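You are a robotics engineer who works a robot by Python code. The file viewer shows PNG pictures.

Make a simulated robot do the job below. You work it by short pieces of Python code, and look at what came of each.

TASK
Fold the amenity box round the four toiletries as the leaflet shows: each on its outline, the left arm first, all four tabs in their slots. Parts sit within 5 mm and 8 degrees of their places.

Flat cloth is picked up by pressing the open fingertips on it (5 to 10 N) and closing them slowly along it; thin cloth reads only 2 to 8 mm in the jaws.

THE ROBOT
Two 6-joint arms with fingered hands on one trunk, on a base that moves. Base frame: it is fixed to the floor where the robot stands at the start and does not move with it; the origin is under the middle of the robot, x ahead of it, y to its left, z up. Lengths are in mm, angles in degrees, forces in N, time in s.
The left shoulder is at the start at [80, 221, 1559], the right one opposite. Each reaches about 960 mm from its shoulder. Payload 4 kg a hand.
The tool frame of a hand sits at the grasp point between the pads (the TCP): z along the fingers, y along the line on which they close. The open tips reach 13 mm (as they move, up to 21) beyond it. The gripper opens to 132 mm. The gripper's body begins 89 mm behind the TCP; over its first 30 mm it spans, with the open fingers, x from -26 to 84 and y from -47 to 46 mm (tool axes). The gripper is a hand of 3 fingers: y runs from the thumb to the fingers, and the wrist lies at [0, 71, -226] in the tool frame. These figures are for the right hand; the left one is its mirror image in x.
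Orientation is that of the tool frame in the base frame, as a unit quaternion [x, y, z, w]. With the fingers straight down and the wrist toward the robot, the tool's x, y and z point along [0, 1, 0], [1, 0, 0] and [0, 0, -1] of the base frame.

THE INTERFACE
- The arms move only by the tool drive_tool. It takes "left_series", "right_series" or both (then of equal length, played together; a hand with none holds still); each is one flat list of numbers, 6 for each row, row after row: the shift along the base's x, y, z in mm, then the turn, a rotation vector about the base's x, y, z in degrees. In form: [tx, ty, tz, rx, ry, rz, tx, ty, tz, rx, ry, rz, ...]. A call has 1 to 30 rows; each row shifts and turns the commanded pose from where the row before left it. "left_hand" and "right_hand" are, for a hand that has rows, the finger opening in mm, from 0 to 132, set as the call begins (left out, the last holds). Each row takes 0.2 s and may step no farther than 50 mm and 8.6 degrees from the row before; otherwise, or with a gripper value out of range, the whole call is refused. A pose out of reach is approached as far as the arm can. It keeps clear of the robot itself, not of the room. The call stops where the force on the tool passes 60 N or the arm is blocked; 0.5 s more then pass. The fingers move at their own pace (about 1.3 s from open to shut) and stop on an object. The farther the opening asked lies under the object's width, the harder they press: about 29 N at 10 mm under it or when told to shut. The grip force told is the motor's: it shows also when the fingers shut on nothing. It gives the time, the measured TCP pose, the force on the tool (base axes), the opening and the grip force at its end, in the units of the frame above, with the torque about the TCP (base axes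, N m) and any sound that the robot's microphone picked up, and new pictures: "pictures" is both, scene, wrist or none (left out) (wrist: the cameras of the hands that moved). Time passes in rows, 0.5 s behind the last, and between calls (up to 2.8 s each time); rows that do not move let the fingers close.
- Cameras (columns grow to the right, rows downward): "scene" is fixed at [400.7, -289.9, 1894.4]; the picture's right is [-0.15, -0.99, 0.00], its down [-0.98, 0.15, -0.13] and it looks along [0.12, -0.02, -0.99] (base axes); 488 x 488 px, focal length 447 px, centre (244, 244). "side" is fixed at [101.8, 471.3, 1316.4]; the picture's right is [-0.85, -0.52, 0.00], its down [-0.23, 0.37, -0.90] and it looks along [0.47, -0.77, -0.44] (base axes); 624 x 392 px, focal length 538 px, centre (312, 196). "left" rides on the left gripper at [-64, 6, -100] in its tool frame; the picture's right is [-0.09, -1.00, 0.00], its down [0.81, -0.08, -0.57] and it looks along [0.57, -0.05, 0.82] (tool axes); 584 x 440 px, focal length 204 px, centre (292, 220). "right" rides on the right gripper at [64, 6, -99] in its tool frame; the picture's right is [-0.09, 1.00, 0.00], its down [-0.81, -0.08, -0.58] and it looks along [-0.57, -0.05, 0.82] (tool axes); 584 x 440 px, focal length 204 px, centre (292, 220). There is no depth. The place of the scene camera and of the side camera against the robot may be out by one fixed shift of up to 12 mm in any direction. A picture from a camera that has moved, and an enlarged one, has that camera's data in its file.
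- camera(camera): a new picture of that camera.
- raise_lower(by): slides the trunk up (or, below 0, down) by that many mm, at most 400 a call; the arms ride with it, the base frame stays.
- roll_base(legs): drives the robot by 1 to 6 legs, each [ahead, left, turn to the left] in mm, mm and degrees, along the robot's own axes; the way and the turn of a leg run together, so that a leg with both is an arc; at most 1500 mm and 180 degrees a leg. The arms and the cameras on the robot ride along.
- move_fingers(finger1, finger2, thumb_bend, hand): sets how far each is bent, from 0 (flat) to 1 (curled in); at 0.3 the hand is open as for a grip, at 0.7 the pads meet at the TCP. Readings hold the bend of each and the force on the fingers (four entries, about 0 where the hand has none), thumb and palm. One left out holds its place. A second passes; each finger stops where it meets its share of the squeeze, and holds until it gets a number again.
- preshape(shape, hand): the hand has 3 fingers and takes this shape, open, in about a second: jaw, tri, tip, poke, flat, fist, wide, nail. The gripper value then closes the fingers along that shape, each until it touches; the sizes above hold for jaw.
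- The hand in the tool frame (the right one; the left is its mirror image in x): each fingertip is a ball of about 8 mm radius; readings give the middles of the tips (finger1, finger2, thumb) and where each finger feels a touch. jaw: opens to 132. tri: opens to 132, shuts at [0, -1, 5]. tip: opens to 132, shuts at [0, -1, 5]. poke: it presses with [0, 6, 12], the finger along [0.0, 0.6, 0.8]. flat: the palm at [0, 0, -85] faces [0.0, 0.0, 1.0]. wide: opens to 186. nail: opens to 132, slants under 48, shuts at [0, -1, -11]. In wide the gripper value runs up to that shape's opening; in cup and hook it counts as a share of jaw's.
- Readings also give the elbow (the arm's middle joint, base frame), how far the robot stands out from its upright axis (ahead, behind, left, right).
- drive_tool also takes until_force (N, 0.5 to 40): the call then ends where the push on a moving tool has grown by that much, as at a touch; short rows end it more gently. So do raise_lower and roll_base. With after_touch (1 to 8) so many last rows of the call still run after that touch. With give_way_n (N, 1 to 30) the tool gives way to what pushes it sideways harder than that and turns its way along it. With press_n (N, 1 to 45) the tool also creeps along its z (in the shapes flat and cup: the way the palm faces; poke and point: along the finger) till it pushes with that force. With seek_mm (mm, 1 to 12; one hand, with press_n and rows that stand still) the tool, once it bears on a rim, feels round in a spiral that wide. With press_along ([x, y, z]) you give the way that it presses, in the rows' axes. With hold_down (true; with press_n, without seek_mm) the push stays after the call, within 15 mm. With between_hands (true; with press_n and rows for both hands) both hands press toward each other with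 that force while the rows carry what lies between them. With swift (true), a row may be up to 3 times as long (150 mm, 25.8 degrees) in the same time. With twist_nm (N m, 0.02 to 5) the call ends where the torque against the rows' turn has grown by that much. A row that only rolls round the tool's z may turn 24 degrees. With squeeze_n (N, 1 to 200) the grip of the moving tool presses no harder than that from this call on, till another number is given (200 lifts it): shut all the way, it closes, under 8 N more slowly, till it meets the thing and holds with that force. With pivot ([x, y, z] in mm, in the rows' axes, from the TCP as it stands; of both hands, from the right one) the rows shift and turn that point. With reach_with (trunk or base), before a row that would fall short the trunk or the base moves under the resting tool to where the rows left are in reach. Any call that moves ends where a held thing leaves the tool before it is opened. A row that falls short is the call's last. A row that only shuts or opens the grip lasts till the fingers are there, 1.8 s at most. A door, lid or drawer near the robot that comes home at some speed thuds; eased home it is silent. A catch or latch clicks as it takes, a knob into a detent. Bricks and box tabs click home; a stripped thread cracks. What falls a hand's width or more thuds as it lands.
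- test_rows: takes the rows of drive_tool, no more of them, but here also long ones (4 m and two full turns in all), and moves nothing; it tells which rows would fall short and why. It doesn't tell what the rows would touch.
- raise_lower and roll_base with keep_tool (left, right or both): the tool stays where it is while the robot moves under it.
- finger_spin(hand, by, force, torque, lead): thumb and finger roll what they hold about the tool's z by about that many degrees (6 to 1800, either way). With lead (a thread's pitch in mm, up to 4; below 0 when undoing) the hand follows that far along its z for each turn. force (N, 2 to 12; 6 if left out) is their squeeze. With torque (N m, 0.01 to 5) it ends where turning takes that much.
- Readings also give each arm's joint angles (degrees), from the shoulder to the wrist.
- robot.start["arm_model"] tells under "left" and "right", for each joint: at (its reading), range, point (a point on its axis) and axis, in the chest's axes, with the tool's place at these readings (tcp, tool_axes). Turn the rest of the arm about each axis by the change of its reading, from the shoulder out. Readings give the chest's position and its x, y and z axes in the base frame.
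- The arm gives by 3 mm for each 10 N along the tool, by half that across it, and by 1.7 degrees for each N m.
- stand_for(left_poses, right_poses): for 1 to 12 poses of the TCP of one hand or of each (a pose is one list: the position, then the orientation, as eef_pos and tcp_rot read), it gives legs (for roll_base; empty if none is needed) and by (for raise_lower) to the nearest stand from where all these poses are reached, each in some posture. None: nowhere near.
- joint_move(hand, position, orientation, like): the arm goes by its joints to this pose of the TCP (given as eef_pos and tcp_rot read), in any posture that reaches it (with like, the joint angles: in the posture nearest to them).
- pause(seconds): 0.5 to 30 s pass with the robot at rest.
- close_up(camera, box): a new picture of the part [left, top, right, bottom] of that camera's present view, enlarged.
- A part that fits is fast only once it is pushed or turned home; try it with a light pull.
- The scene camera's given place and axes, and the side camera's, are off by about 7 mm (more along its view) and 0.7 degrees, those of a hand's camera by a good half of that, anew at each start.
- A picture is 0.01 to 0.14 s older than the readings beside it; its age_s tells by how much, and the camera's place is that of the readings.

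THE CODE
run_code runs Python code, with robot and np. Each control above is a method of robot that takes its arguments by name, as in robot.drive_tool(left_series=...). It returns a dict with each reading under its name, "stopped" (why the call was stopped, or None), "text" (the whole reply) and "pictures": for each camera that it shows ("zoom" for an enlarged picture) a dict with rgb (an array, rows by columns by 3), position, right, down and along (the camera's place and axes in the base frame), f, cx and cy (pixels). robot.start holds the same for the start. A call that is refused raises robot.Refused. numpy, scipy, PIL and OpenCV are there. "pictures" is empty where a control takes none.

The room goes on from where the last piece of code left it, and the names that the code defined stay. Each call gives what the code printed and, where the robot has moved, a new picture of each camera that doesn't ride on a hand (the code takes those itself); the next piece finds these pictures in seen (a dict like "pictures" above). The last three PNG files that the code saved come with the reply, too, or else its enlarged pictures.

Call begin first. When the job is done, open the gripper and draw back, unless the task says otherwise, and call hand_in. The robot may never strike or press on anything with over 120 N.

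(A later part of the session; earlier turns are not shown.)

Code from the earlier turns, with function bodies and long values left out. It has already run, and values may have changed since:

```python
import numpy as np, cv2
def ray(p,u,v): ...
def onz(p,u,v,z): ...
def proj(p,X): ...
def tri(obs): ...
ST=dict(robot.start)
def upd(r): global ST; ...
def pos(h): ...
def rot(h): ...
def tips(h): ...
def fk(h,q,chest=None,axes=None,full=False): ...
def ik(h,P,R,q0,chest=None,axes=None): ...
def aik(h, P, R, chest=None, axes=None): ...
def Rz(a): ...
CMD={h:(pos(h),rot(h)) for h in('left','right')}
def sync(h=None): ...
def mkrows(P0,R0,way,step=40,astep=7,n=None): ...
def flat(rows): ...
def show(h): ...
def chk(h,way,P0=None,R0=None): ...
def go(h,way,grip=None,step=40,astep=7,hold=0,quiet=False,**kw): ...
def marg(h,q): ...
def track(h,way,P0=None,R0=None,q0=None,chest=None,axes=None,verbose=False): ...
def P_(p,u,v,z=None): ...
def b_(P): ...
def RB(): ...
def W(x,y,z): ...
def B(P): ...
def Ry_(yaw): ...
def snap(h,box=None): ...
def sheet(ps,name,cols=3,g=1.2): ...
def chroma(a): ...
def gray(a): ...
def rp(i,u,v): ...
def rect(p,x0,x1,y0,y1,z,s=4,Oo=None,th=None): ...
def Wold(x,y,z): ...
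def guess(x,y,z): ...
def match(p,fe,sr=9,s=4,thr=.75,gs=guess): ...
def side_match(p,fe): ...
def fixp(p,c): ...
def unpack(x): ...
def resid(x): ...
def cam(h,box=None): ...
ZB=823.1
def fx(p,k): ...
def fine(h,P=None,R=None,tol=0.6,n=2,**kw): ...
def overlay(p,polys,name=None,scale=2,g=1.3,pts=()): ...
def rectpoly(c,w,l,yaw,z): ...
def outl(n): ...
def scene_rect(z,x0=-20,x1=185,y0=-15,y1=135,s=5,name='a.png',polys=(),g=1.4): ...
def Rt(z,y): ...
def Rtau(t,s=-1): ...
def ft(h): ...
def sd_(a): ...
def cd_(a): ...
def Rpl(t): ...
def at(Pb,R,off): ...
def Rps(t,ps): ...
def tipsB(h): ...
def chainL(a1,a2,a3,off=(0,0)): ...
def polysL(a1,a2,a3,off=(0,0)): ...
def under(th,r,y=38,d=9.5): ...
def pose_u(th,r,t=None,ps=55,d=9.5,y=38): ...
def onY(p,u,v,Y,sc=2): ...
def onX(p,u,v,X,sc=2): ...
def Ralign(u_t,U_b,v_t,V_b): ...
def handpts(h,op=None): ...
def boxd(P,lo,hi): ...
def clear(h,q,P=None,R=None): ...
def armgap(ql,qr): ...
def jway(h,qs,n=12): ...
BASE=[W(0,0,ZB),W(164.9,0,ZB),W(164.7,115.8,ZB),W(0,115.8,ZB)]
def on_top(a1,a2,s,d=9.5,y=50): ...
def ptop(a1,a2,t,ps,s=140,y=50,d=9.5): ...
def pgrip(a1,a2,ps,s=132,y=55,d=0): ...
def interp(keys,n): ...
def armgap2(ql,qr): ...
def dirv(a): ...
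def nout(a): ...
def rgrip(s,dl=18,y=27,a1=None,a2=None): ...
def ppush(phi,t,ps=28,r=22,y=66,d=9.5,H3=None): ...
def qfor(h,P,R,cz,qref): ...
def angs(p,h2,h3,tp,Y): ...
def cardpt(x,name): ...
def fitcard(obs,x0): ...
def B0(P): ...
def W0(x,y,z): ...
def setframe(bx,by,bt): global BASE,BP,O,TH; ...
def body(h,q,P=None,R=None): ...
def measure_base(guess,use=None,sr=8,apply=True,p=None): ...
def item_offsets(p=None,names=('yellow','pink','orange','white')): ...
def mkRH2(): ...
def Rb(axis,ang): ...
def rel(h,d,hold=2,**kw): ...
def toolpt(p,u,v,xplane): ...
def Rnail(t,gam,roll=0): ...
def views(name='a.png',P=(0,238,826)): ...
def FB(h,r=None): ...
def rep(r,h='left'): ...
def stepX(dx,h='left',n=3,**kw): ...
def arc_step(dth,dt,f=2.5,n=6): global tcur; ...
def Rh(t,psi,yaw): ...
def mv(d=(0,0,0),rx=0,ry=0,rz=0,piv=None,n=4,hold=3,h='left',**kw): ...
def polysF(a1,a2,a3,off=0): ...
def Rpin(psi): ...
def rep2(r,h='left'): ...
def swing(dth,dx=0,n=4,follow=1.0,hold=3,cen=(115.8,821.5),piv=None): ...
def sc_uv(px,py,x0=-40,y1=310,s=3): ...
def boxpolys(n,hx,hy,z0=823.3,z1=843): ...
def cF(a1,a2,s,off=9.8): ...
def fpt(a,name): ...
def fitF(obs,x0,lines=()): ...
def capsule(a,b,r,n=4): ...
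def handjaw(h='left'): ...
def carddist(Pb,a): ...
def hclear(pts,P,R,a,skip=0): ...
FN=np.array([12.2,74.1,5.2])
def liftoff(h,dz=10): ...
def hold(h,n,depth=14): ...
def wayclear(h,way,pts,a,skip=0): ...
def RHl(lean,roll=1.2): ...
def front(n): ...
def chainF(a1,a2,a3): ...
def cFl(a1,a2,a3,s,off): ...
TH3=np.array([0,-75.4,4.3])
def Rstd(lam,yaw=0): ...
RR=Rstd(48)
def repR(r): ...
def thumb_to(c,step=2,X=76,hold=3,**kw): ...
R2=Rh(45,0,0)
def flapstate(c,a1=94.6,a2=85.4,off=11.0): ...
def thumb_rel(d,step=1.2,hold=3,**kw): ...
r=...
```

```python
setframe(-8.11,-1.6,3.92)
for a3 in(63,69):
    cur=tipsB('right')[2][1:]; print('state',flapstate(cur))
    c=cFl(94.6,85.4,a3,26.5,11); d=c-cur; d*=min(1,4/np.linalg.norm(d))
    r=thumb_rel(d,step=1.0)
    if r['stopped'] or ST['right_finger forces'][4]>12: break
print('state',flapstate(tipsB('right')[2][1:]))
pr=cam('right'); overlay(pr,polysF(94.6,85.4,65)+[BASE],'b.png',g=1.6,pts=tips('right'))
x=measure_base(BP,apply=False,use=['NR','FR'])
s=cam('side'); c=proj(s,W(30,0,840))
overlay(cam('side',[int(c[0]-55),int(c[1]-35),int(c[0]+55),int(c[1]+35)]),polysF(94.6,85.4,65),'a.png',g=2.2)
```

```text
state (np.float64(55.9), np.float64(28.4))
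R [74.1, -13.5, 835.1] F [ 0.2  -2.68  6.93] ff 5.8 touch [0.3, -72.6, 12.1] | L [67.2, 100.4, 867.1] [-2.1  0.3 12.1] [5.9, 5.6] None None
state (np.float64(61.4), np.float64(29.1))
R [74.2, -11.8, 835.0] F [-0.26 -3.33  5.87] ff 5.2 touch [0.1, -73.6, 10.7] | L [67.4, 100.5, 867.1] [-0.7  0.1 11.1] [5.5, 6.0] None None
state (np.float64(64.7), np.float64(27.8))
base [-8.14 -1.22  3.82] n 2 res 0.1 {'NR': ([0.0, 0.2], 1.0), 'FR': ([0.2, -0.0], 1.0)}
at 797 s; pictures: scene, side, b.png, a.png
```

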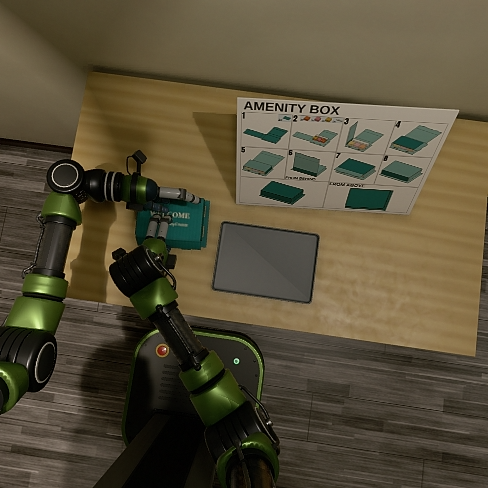

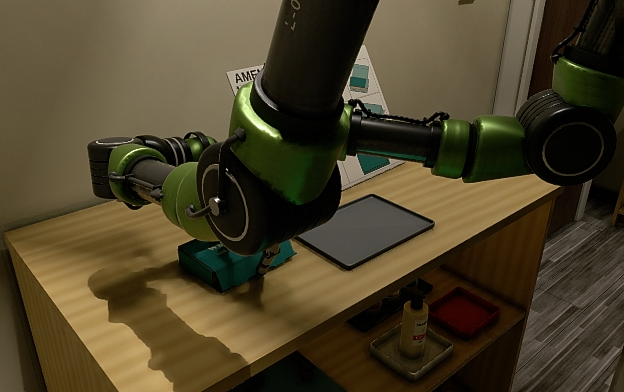

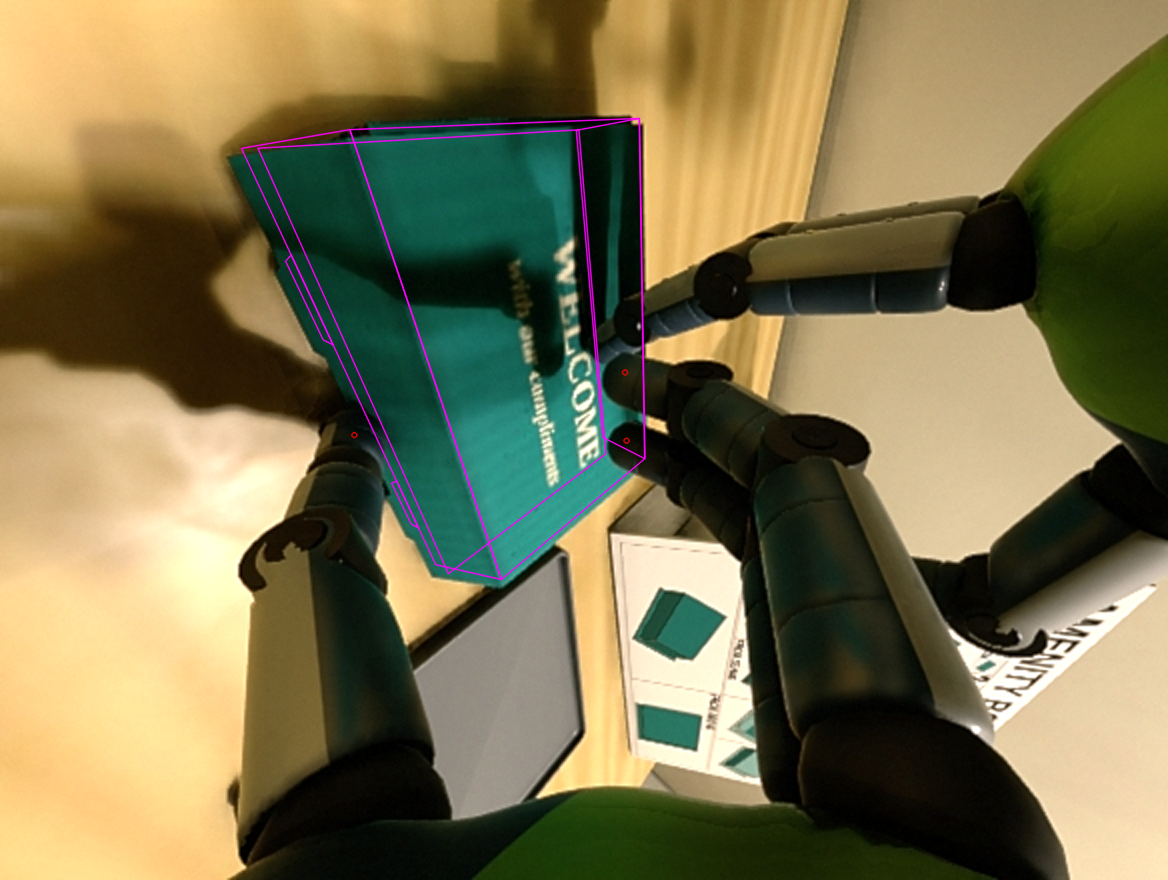

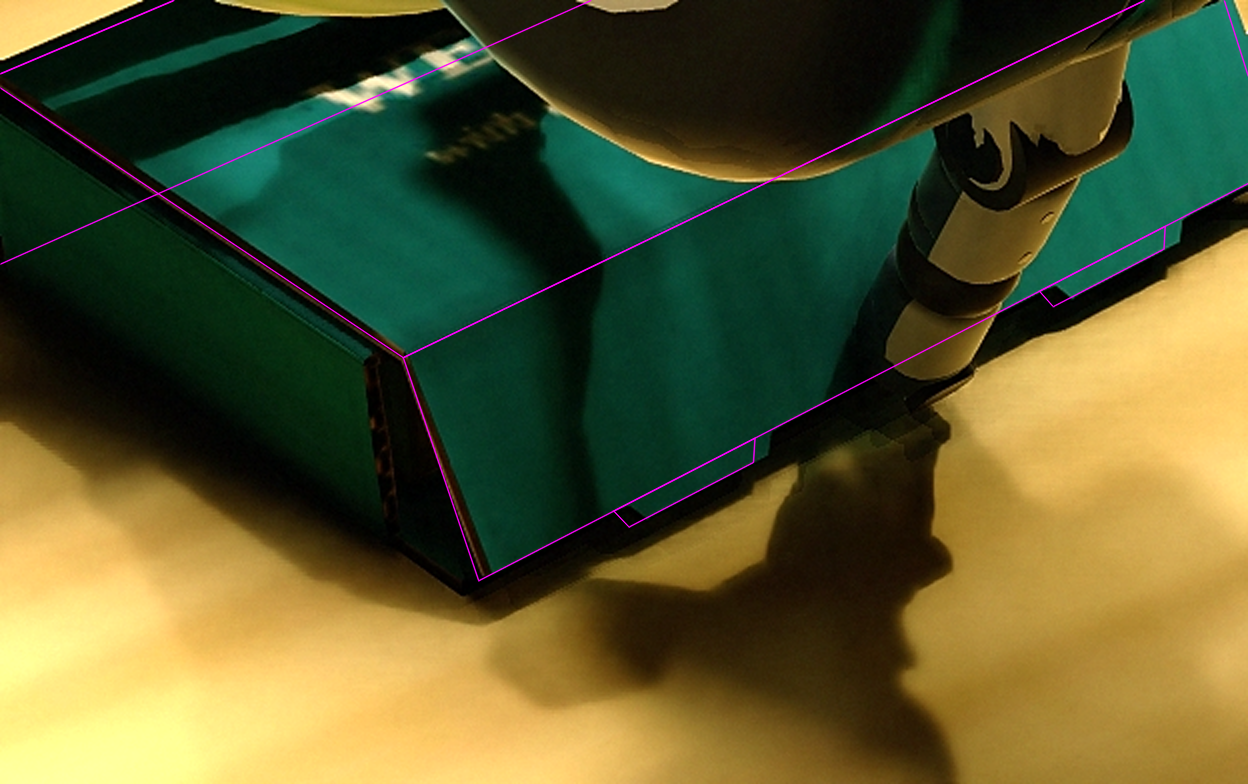

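```python
r=thumb_rel((2.2,0.3),step=0.8); print('state',flapstate(tipsB('right')[2][1:]))
for d in((-2.5,4),(-3.5,4),(-3.5,3.5),(-3.5,3.5),(-3,3)):
    r=thumb_rel(d,step=1.3); print('state',flapstate(tipsB('right')[2][1:]))
    if ST['right_finger forces'][4]<0.2: break
r=thumb_rel((-14,6),step=5)
s=cam('side'); c=proj(s,W(30,0,840))
overlay(cam('side',[int(c[0]-55),int(c[1]-35),int(c[0]+55),int(c[1]+35)]),polysF(94.6,85.4,45),'a.png',g=2.2)
x=measure_base(BP,apply=False,use=['NR','FR'])
```

```text
R [73.9, -9.9, 834.8] F [-0.78 -3.68  5.34] ff 5.3 touch [0.2, -74.6, 9.8] | L [67.2, 100.6, 867.1] [-1.3  0.9 10.4] [5.2, 5.9] None None
state (np.float64(68.5), np.float64(26.5))
R [74.4, -11.0, 835.4] F [-0.82 -2.33  1.9 ] ff 3.1 touch [0.0, -75.7, 11.5] | L [67.3, 100.9, 867.1] [-1.3  0.3 11.6] [5.2, 6.0] None None
state (np.float64(65.8), np.float64(26.9))
R [74.1, -14.9, 839.1] F [ 0.   -1.81  0.63] ff 2.3 touch [0.1, -77.0, 10.6] | L [67.4, 100.7, 867.0] [-0.5  0.2 11.6] [5.1, 6.2] None None
state (np.float64(54.7), np.float64(27.7))
R [74.4, -16.0, 844.2] F [-0.22 -0.53  0.14] ff 0.4 touch [0.6, -76.6, 12.7] | L [67.3, 101.0, 867.0] [-0.1  0.5 10.6] [5.5, 6.1] None None
state (np.float64(46.0), np.float64(26.2))
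R [73.7, -20.2, 847.8] F [0.09 0.4  0.11] ff 0.2 touch 0 | L [67.3, 101.0, 867.0] [-0.6  0.1 12.1] [5.5, 6.2] None None
state (np.float64(34.7), np.float64(29.2))
R [74.1, -22.5, 851.3] F [ 0.17 -0.13  0.24] ff 0.1 touch 0 | L [67.4, 101.0, 867.0] [ 0.1 -0.1 11.3] [5.5, 6.2] None None
state (np.float64(26.8), np.float64(30.9))
R [73.7, -36.9, 857.8] F [ 0.14 -0.19  0.15] ff 0.0 touch 0 | L [67.4, 101.0, 867.0] [-1.7 -0.5 12.8] [5.6, 6.1] None None
base [-7.74 -1.17  3.92] n 2 res 0.2 {'NR': ([0.4, 0.6], 1.0), 'FR': ([0.4, 0.2], 1.0)}
at 808 s; pictures: scene, side, a.png
```

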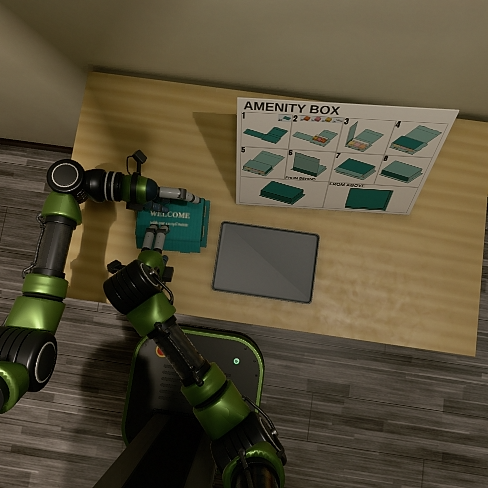

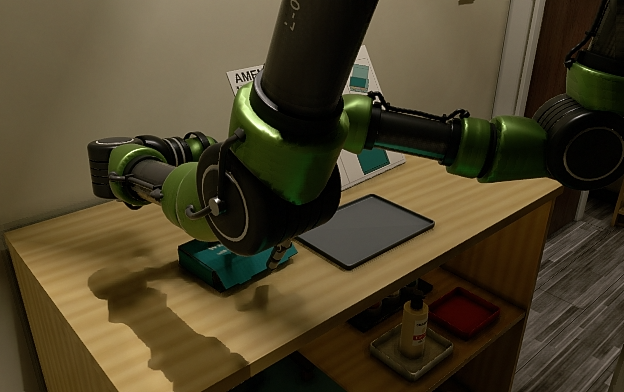

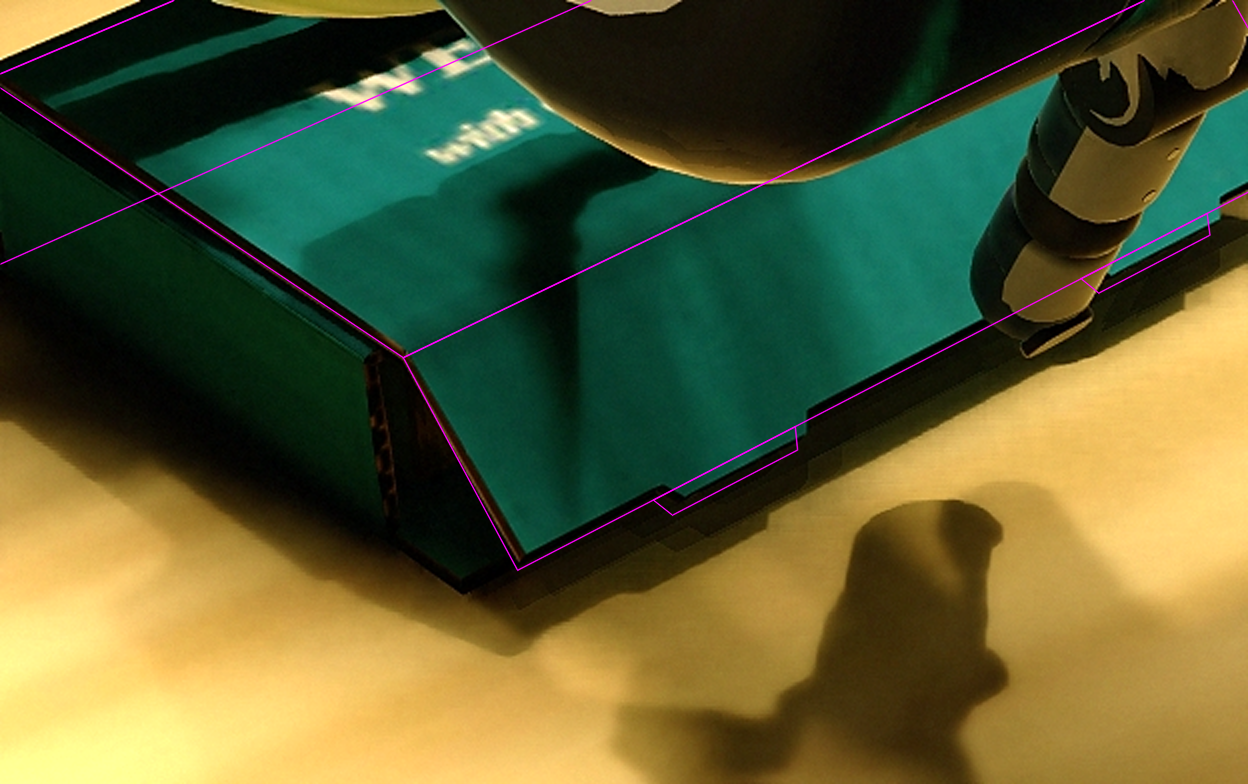

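```python
setframe(-7.85,-1.2,3.9)
sync('right'); rel('right',[0,-8,45],step=15,hold=1); print(tipsB('right')[2])
sync('left'); z0=pos('left')[2]
for k in range(3):
    r=go('left',[(pos('left')+RB().apply([0,2,20]),None)],step=4,hold=1,quiet=True); rep(r)
    if pos('left')[2]>z0+12: break
R3=Rh(42,2,-4)
go('left',[(at((74,90,895),R3,FN),R3),(at((74,129,885),R3,FN),R3),(at((74,128,851),R3,FN),R3)],step=10,hold=3,quiet=True); print(tipsB('left'))
x=measure_base(BP,apply=False,use=['NR','FR'])
pl=cam('left'); overlay(pl,polysF(94.6,67,43)+[BASE],'a.png',g=1.6,pts=tips('left'))
```

```text
[ 74.49 -46.19 901.44]
['stopped in row 5 (left hand): the held thing left the tool; the commanded pose is now the measured one']
STOPPED stopped in row 5 (left hand): the held thing left the tool; the commanded pose is now the measured one
[[65.2, 98.3, 871.3], [67.6, 75.0, 871.9]] F [ 0.21 -0.47  1.1 ] ff [0.0, 1.7, 0.0, 0.0, 0.1, 0.1] touch [None, [16.2, 80.4, 11.0], None] stopped in row 5 (left hand): the held thing left the tool; the commanded pose is now the measured one None
[[65.9, 101.4, 888.1], [66.8, 77.8, 887.3]] F [-0.49  0.81 -0.8 ] ff [0.0, 0.0, 0.0, 0.0, 0.1, 0.1] touch None None None
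[[ 74.31 151.07 848.69]
 [ 73.6  127.51 846.91]
 [161.56 131.36 926.45]]
base [-7.88 -0.82  3.8 ] n 2 res 0.1 {'NR': ([0.0, 0.2], 1.0), 'FR': ([0.2, -0.0], 1.0)}
at 815 s; pictures: scene, side, a.png
```

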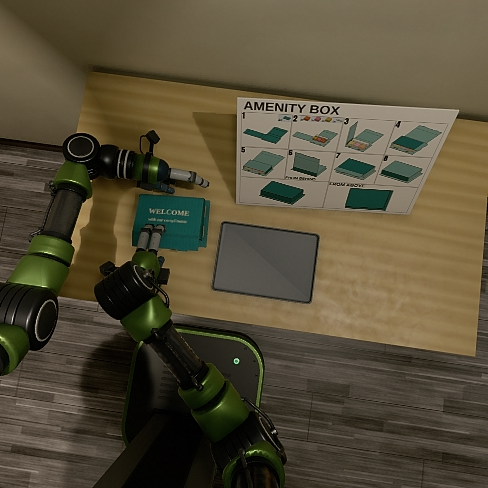

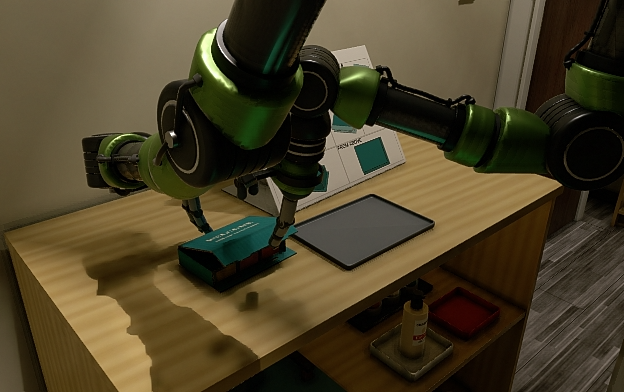

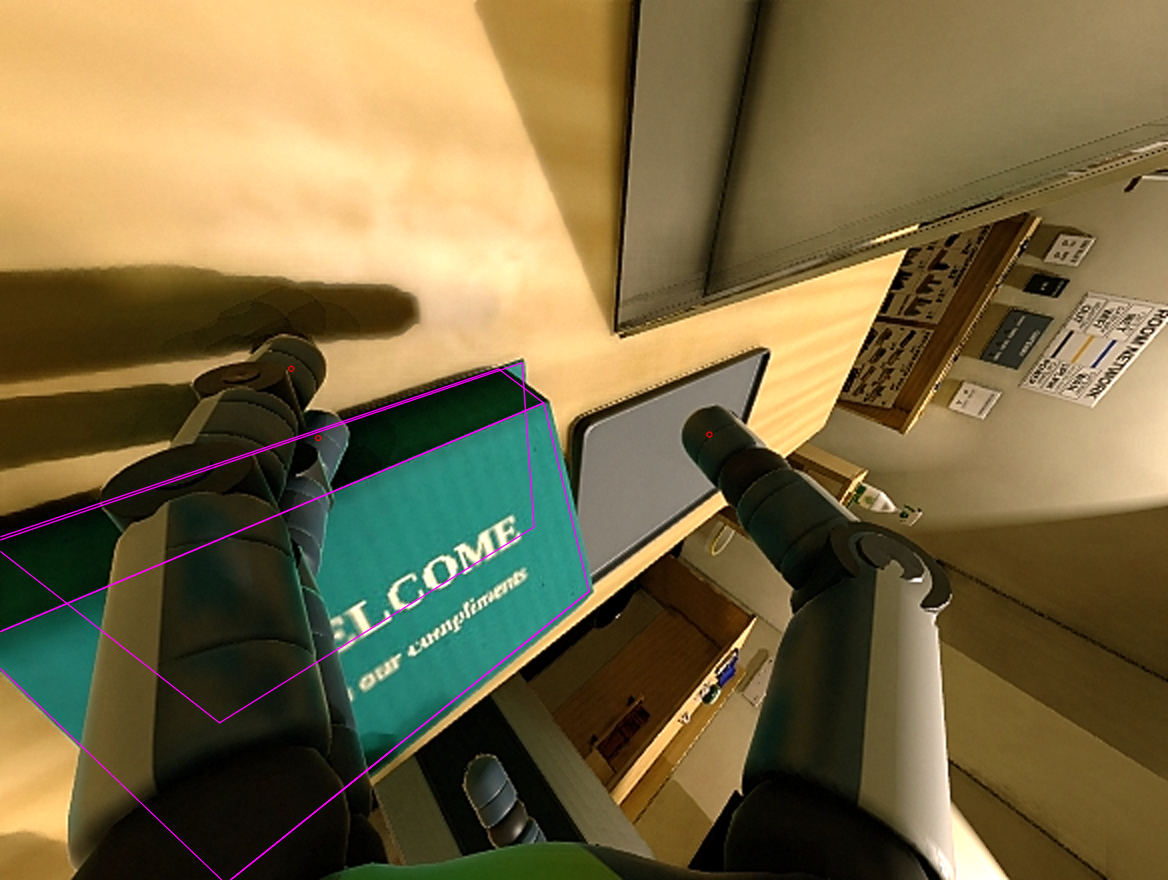

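```python
setframe(-7.87,-1.0,3.85)
print(ft('left')); t=tipsB('left')[1]
r=rel('left',[0,123.6-t[1],850.3-t[2]],step=1.5,hold=3); rep(r)
go('right',[(at((74,*cFl(94.6,60,43,25,13)),RR,TH3),RR)],step=8,hold=2,quiet=True); print(tipsB('right')[2],cFl(94.6,60,43,25,13))
for a2 in(67,73,79,85):
    c=cFl(94.6,a2,43,25.5,11.3); print(c.round(1),end=' '); r=thumb_to(c,step=2.5,X=74)
print('state',flapstate(tipsB('right')[2][1:]))
def sidez(polys,P=(40,0,840),w=55,name='a.png',g=2.2):
    s=cam('side'); c=proj(s,W(*P)); p=cam('side',[int(c[0]-w),int(c[1]-w*0.63),int(c[0]+w),int(c[1]+w*0.63)]); overlay(p,polys,name,g=g); return p
SLOTS=lambda:[[W(a,9.2,ZB),W(b,9.2,ZB),W(b,14.2,ZB),W(a,14.2,ZB)] for a,b in((22.3,50.2),(102.3,130.3))]
sidez(polysF(94.6,85,43)+[BASE],P=(50,30,840),w=70)
```

```text
[[-11.5, 75.5, 4.2], [12.1, 75.5, 5.5], [-0.4, -42.5, 5.0]]
[[73.1, 149.7, 853.1], [72.4, 126.1, 851.3]] F [ 0.12 -0.2  -0.24] ff [0.1, 0.0, 0.0, 0.0, 0.0, 0.1] touch None None None
[ 74.11  -7.85 904.04] [ -7.72 904.4 ]
[-12.5 887.6] R [74.1, -12.7, 887.3] F [ 0.02  0.41 -0.05] ff 0.2 touch 0 | L [73.1, 149.7, 853.0] [ 0.6 -0.9 -0.6] [0.0, 0.1] None None
[-15.2 874.3] R [74.1, -16.1, 873.6] F [0.04 0.22 0.19] ff 0.2 touch 0 | L [73.1, 149.7, 853.1] [0.5 0.4 0.5] [0.0, 0.1] None None
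[-16.5 860.7] R [74.9, -17.8, 861.2] F [-0.05 -0.1   0.31] ff 0.4 touch [0.5, -76.8, 13.1] | L [73.1, 149.7, 853.1] [ 0.5  0.6 -0.5] [0.0, 0.1] None None
[-16.3 847.2] R [74.2, -16.9, 846.9] F [ 0.08 -0.04  0.9 ] ff 0.7 touch [0.3, -75.7, 13.4] | L [73.1, 149.7, 853.1] [-0.3 -0.2  1.3] [0.0, 0.0] None None
state (np.float64(40.4), np.float64(26.1))
at 827 s; pictures: scene, side, a.png
```

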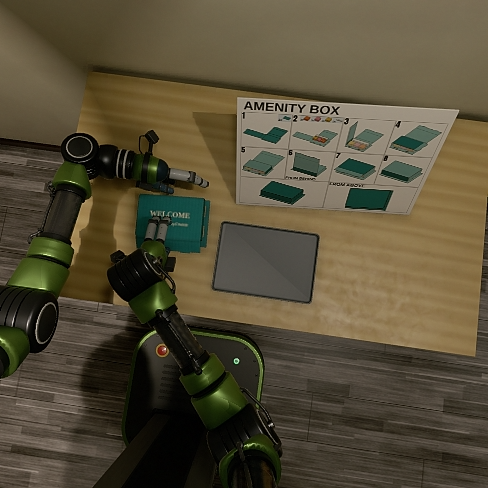

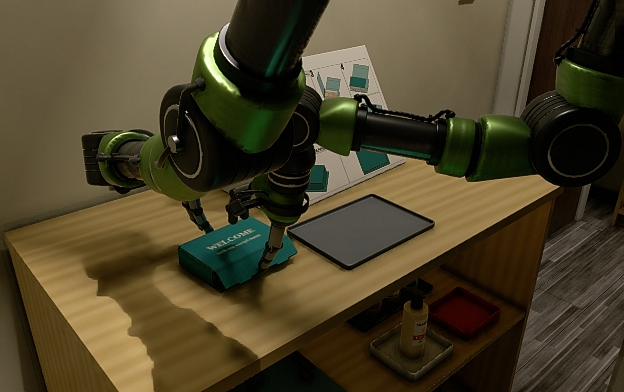

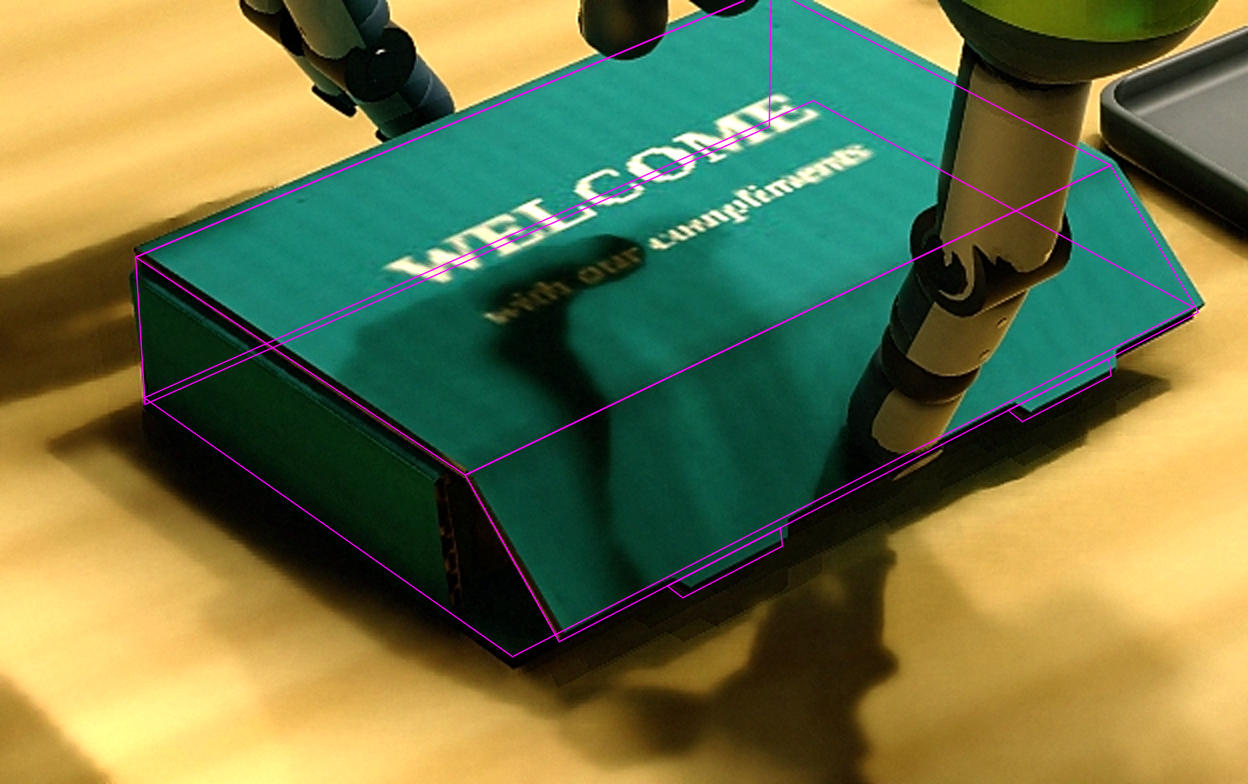

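```python
for i in range(7):
    r=mv((0,-0.8,0),piv=FN,n=2)
    if ST['left_finger forces'][1]>0.25: break
x=measure_base(BP,apply=False,use=['NR','FR'])
```

```text
[[73.7, 146.8, 853.3], [73.0, 123.3, 851.5]] F [-0.01 -0.07  0.07] ff [0.1, 0.1, 0.1, 0.0, 0.0, 0.0] touch None None None
[[73.7, 146.8, 853.4], [73.0, 123.3, 851.6]] F [ 0.14 -0.18  0.09] ff [0.0, 0.1, 0.1, 0.1, 0.1, 0.1] touch None None None
[[74.2, 147.0, 854.0], [73.5, 123.5, 852.2]] F [ 0.16 -0.29 -0.04] ff [0.0, 0.0, 0.1, 0.0, 0.0, 0.0] touch None None None
[[74.0, 144.8, 852.4], [73.4, 121.3, 850.6]] F [-0.1  -0.    0.09] ff [0.0, 0.0, 0.1, 0.0, 0.1, 0.0] touch None None None
[[73.6, 144.8, 853.3], [72.8, 121.2, 851.5]] F [0.37 0.93 0.04] ff [0.1, 0.8, 0.0, 0.0, 0.0, 0.0] touch [None, [18.8, 75.2, 4.0], None] None None
base [-7.86 -1.1   3.85] n 2 res 0.1 {'NR': ([0.0, -0.0], 1.0), 'FR': ([0.0, -0.2], 1.0)}
at 833 s; pictures: scene, side, 997_zoom.png
```

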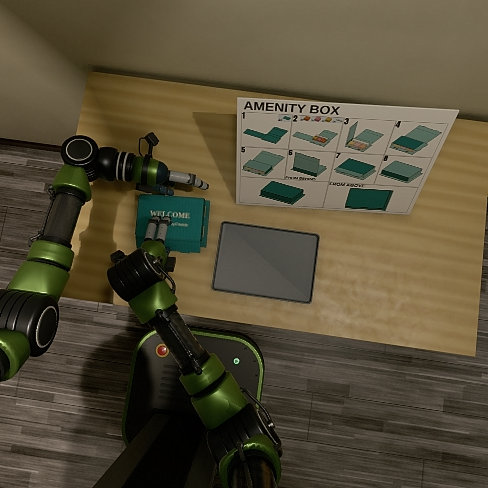

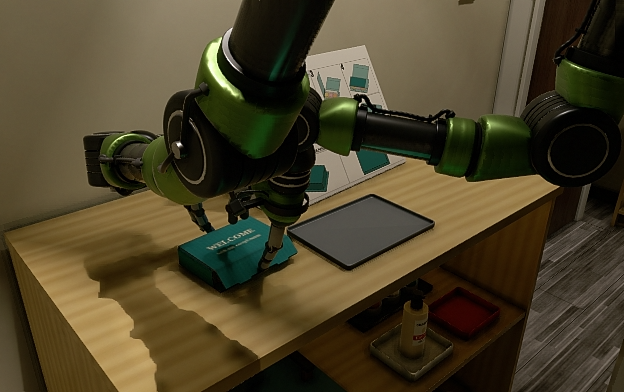

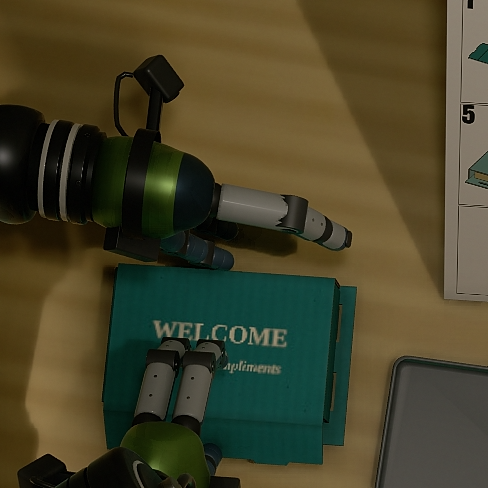

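```python
def both(dr,dl=(0,0),n=None,hold=3,**kw):
    dR=RB().apply([0,dr[0],dr[1]]); dL=RB().apply([0,dl[0],dl[1]]); n=n or max(2,int(np.ceil(np.linalg.norm(dR)/1.0)))
    r=upd(robot.drive_tool(right_series=flat([list(dR/n)+[0,0,0]]*n+[[0]*6]*hold),left_series=flat([list(dL/n)+[0,0,0]]*n+[[0]*6]*hold),**kw))
    if r['stopped']: sync('left'); sync('right')
    else: CMD['right']=(CMD['right'][0]+dR,CMD['right'][1]); CMD['left']=(CMD['left'][0]+dL,CMD['left'][1])
    print('R',tipsB('right')[2].round(1).tolist(),'F',FB('right',r),'ff',ST['right_finger forces'][4],'| L',tipsB('left')[1].round(1).tolist(),FB('left',r),ST['left_finger forces'][1],r['stopped'],r.get('heard'))
    return r
def toward(a2,a3,s,mx=5,dl=0.0,off=10.8):
    cur=tipsB('right')[2][1:]; c=cFl(94.6,a2,a3,s,off); d=c-cur; d*=min(1,mx/np.linalg.norm(d)); print('target',c.round(1),end=' ')
    return both(d,(dl,0))
r=toward(85.4,52,26.5,dl=-0.1)
r=toward(85.4,60,26.5,dl=-0.3)
r=toward(85.0,65,26,dl=-0.4)
r=toward(83,70,25.5,dl=-0.3)
sidez(polysF(94.6,83.5,68)+[BASE],P=(50,30,840),w=70)
x=measure_base(BP,apply=False,use=['NR','FR'])
```

```text
target [-14.7 841.2] R [74.4, -16.1, 843.3] F [ 0.24 -0.8   2.45] ff 2.0 | L [72.8, 121.0, 851.4] [0.08 0.91 0.13] 1.0 None None
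target [-12.5 837.8] R [74.2, -11.8, 839.4] F [ 0.35 -1.71  3.84] ff 3.5 | L [71.0, 120.1, 852.5] [ 0.33  1.5  -0.24] 1.7 None None
target [-10.8 837.3] R [75.4, -11.9, 836.8] F [ 0.16 -1.54  4.72] ff 4.0 | L [72.6, 121.7, 850.1] [0.6 1.7 0. ] 1.6 None None
target [ -9.5 840.2] R [76.0, -10.8, 837.9] F [-0.54 -2.51  1.49] ff 3.2 | L [72.6, 120.4, 851.2] [-0.07  1.94 -0.28] 2.4 None None
base [-7.86 -1.18  3.95] n 2 res 0.1 {'NR': ([0.0, 0.2], 1.0), 'FR': ([-0.2, -0.0], 1.0)}
at 839 s; pictures: scene, side, a.png
```

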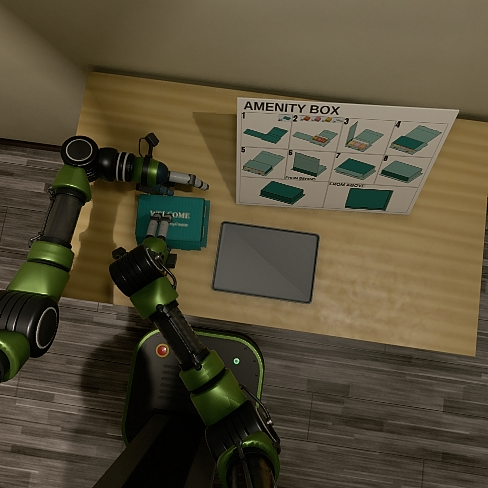

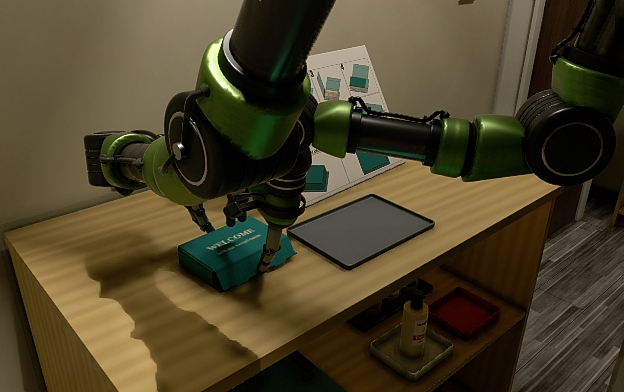

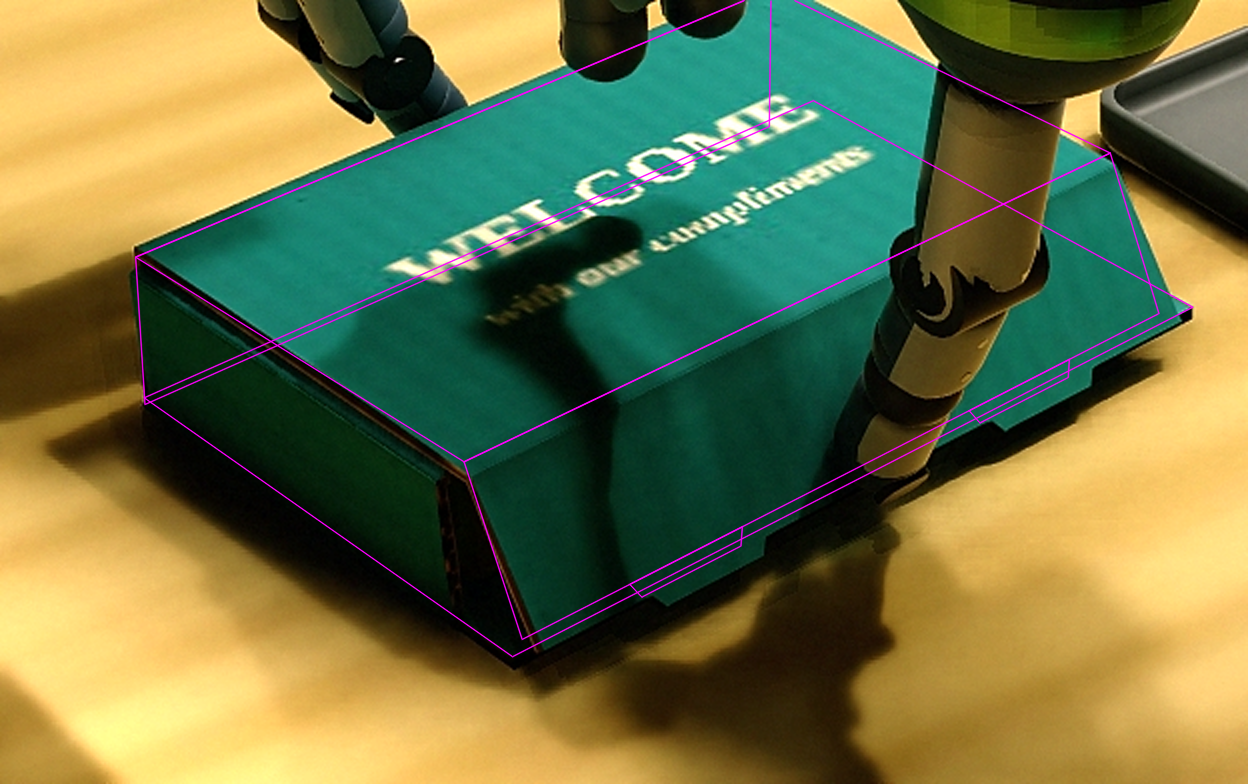

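```python
r=both((2.6,2.6),(-0.4,0))
r=both((2.6,2.2),(-0.4,0))
sidez(polysF(94.6,83,70)+[BASE],P=(50,30,840),w=70)
x=measure_base(BP,apply=False,use=['NR','FR'])
```

```text
R [76.4, -8.7, 839.5] F [-0.48 -3.57  0.52] ff 3.0 | L [70.8, 121.0, 851.0] [-0.28  2.97  0.04] 2.9 None None
R [75.2, -9.0, 841.8] F [ 0.23 -4.12  0.26] ff 2.9 | L [70.4, 121.1, 852.0] [-0.01  3.73 -0.04] 3.9 None None
base [-7.5  -0.53  4.15] n 2 res 0.1 {'NR': ([0.4, 1.4], 1.0), 'FR': ([-0.2, 1.2], 1.0)}
at 843 s; pictures: scene, side, a.png
```

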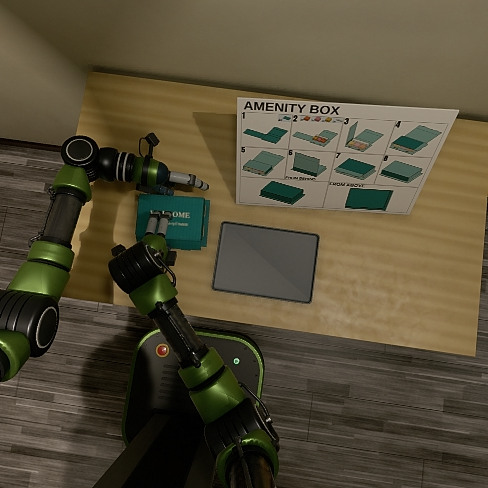

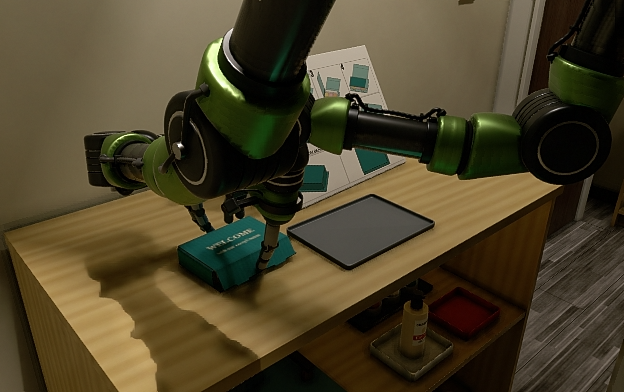

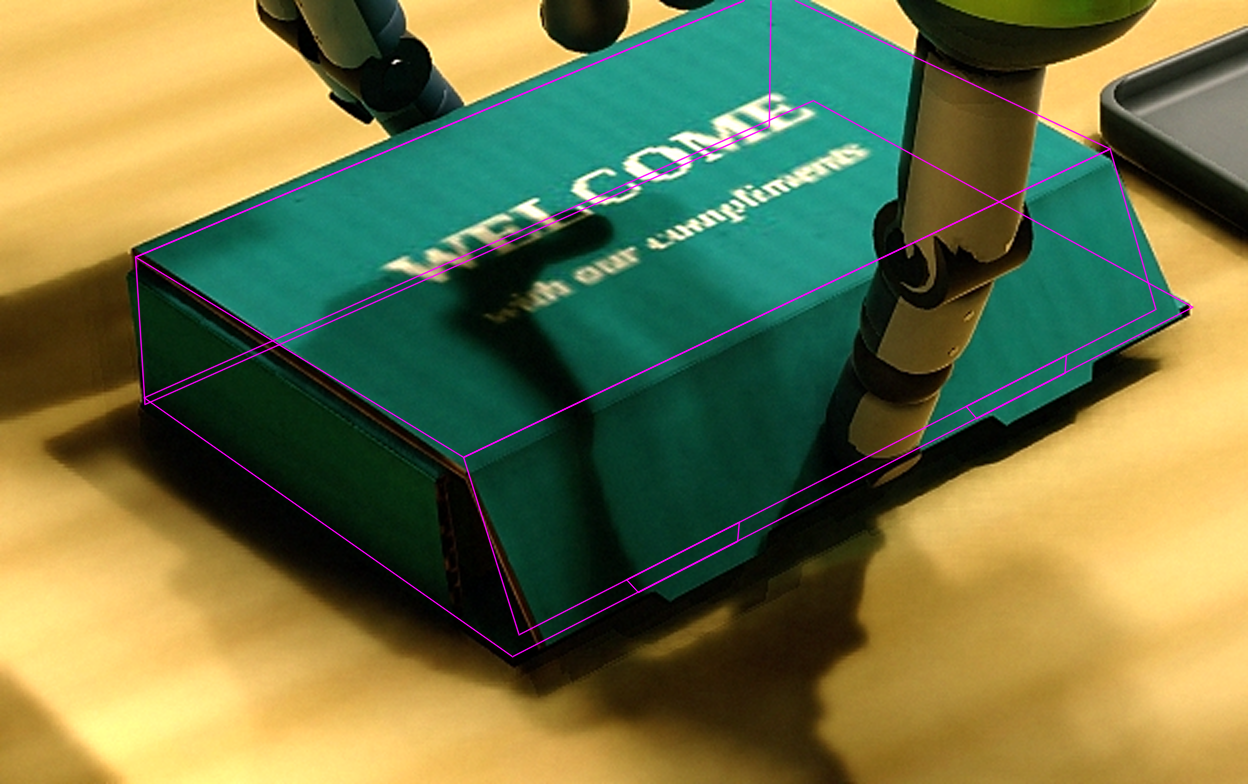

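```python
r=both((2.8,2.4),(-0.7,0))
r=both((2.8,2.0),(-0.6,0))
print(ft('right')[2], r.get('right_touch'))
sidez(polysF(94.6,83,70)+[BASE],P=(50,30,840),w=70)
x=measure_base(BP,apply=False,use=['NR','FR'])
```

```text
R [74.5, -10.3, 844.1] F [-0.18 -5.11 -0.46] ff 4.1 | L [70.9, 121.0, 853.3] [-0.27  5.08  0.06] 5.1 None None
R [77.0, -6.9, 845.0] F [-0.59 -5.06 -0.09] ff 4.3 | L [70.7, 120.9, 853.3] [-0.23  5.27 -0.61] 5.1 None None
[-0.3, -80.6, 1.4] [None, None, [0.7, -80.6, 10.1]]
base [-7.46 -0.98  4.44] n 2 res 0.1 {'NR': ([0.4, 1.8], 1.0), 'FR': ([-0.8, 1.6], 1.0)}
at 846 s; pictures: scene, side, a.png
```

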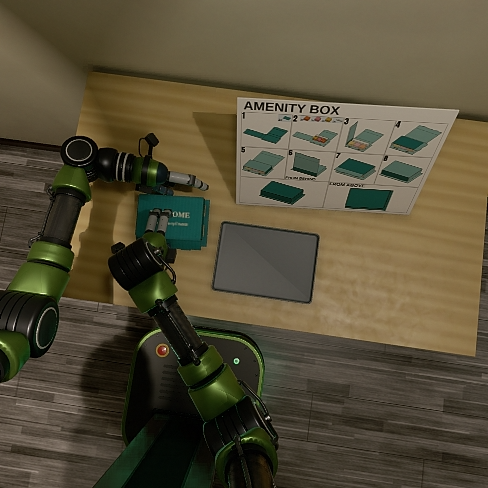

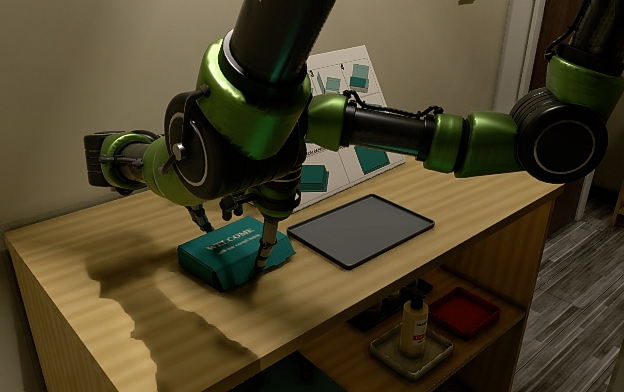

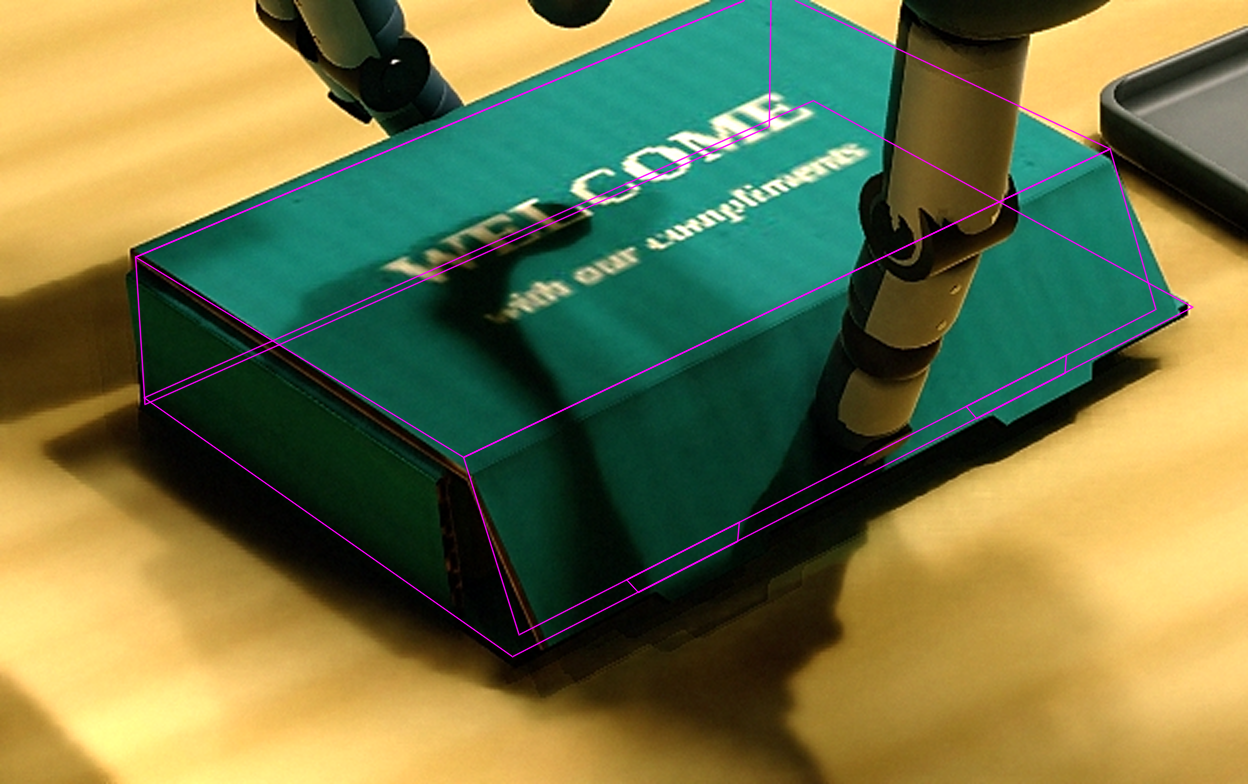

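```python
setframe(-7.46,-0.9,4.4)
r=both((-3.5,-5.5),(0.5,0))
r=both((-3.0,-5.5),(0.3,0))
r=both((-1.0,-4.0),(0,0))
print('state',flapstate(tipsB('right')[2][1:]),ft('right')[2])
sidez(polysF(94.6,85.4,68)+[BASE],P=(50,30,840),w=70)
x=measure_base(BP,apply=False,use=['NR','FR'])
```

```text
R [73.4, -6.8, 842.9] F [-0.45 -3.56  3.3 ] ff 5.1 | L [71.7, 120.1, 853.3] [0.14 4.75 0.59] 4.6 None None
R [73.4, -6.9, 839.5] F [-0.2  -3.71  6.28] ff 5.9 | L [71.7, 120.0, 853.5] [0.03 4.23 0.31] 4.6 None None
R [73.3, -8.3, 832.7] F [ 0.45 -2.81  5.19] ff 4.8 | L [71.8, 119.9, 853.3] [0.12 3.92 0.81] 4.2 None None
state (np.float64(73.1), np.float64(27.1)) [0.6, -76.6, 4.3]
base [-7.42 -1.47  4.6 ] n 2 res 0.0 {'NR': ([0.0, -0.0], 1.0), 'FR': ([-0.4, -0.0], 1.0)}
at 852 s; pictures: scene, side, a.png
```

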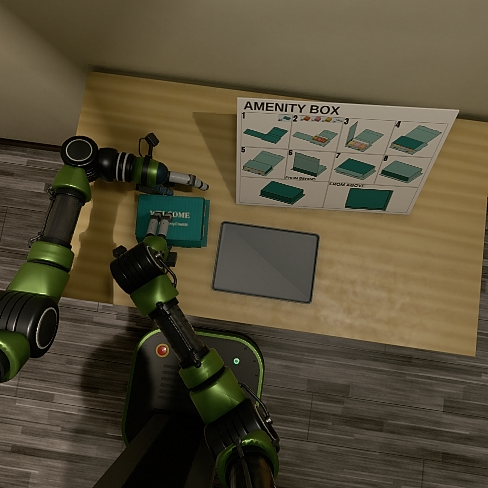

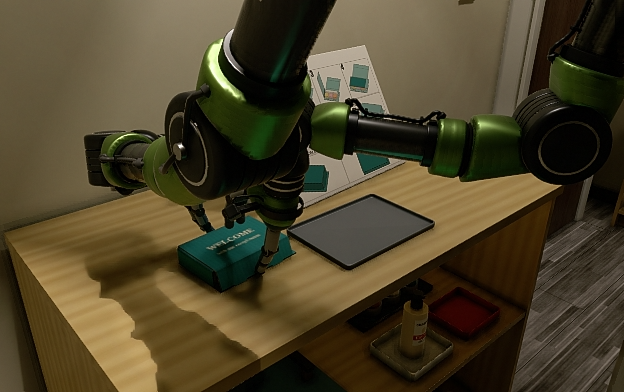

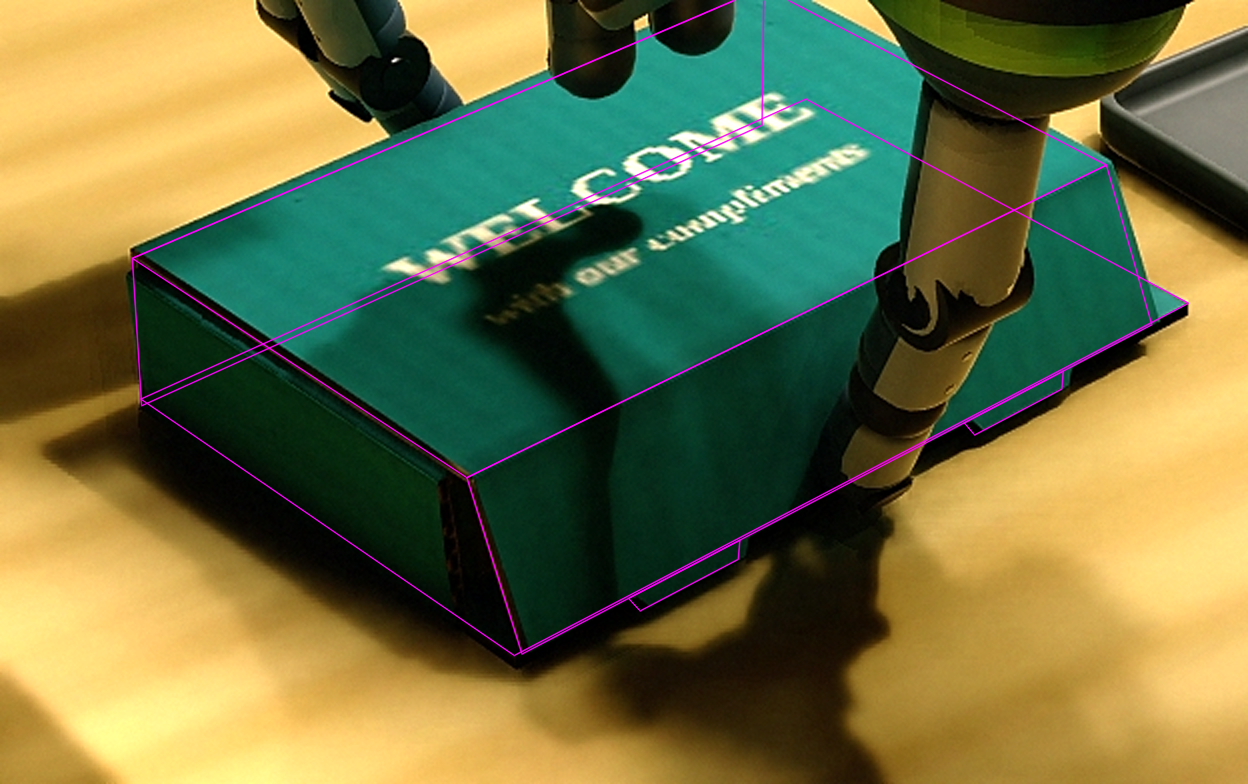

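```python
r=both((3.6,2.2),(-0.2,0))
r=both((3.4,2.6),(-0.4,0))
r=both((2.4,2.6),(-0.3,0))
print('state',flapstate(tipsB('right')[2][1:]),ft('right')[2])
sidez(polysF(94.6,84,72)+[BASE],P=(50,30,840),w=70)
```

```text
R [74.1, -8.3, 835.1] F [-0.85 -3.75  2.52] ff 4.1 | L [71.8, 119.9, 853.2] [0.09 3.84 0.8 ] 4.3 None None
R [73.9, -6.8, 835.2] F [ 0.55 -5.16  1.39] ff 5.2 | L [72.2, 120.0, 853.2] [-0.13  5.12  0.23] 5.3 None None
R [74.9, -7.2, 836.7] F [-0.02 -5.7  -0.41] ff 5.3 | L [72.0, 120.2, 853.1] [0.18 5.22 0.28] 5.5 None None
state (np.float64(72.8), np.float64(22.9)) [0.3, -81.9, 0.7]
at 856 s; pictures: scene, side, a.png
```

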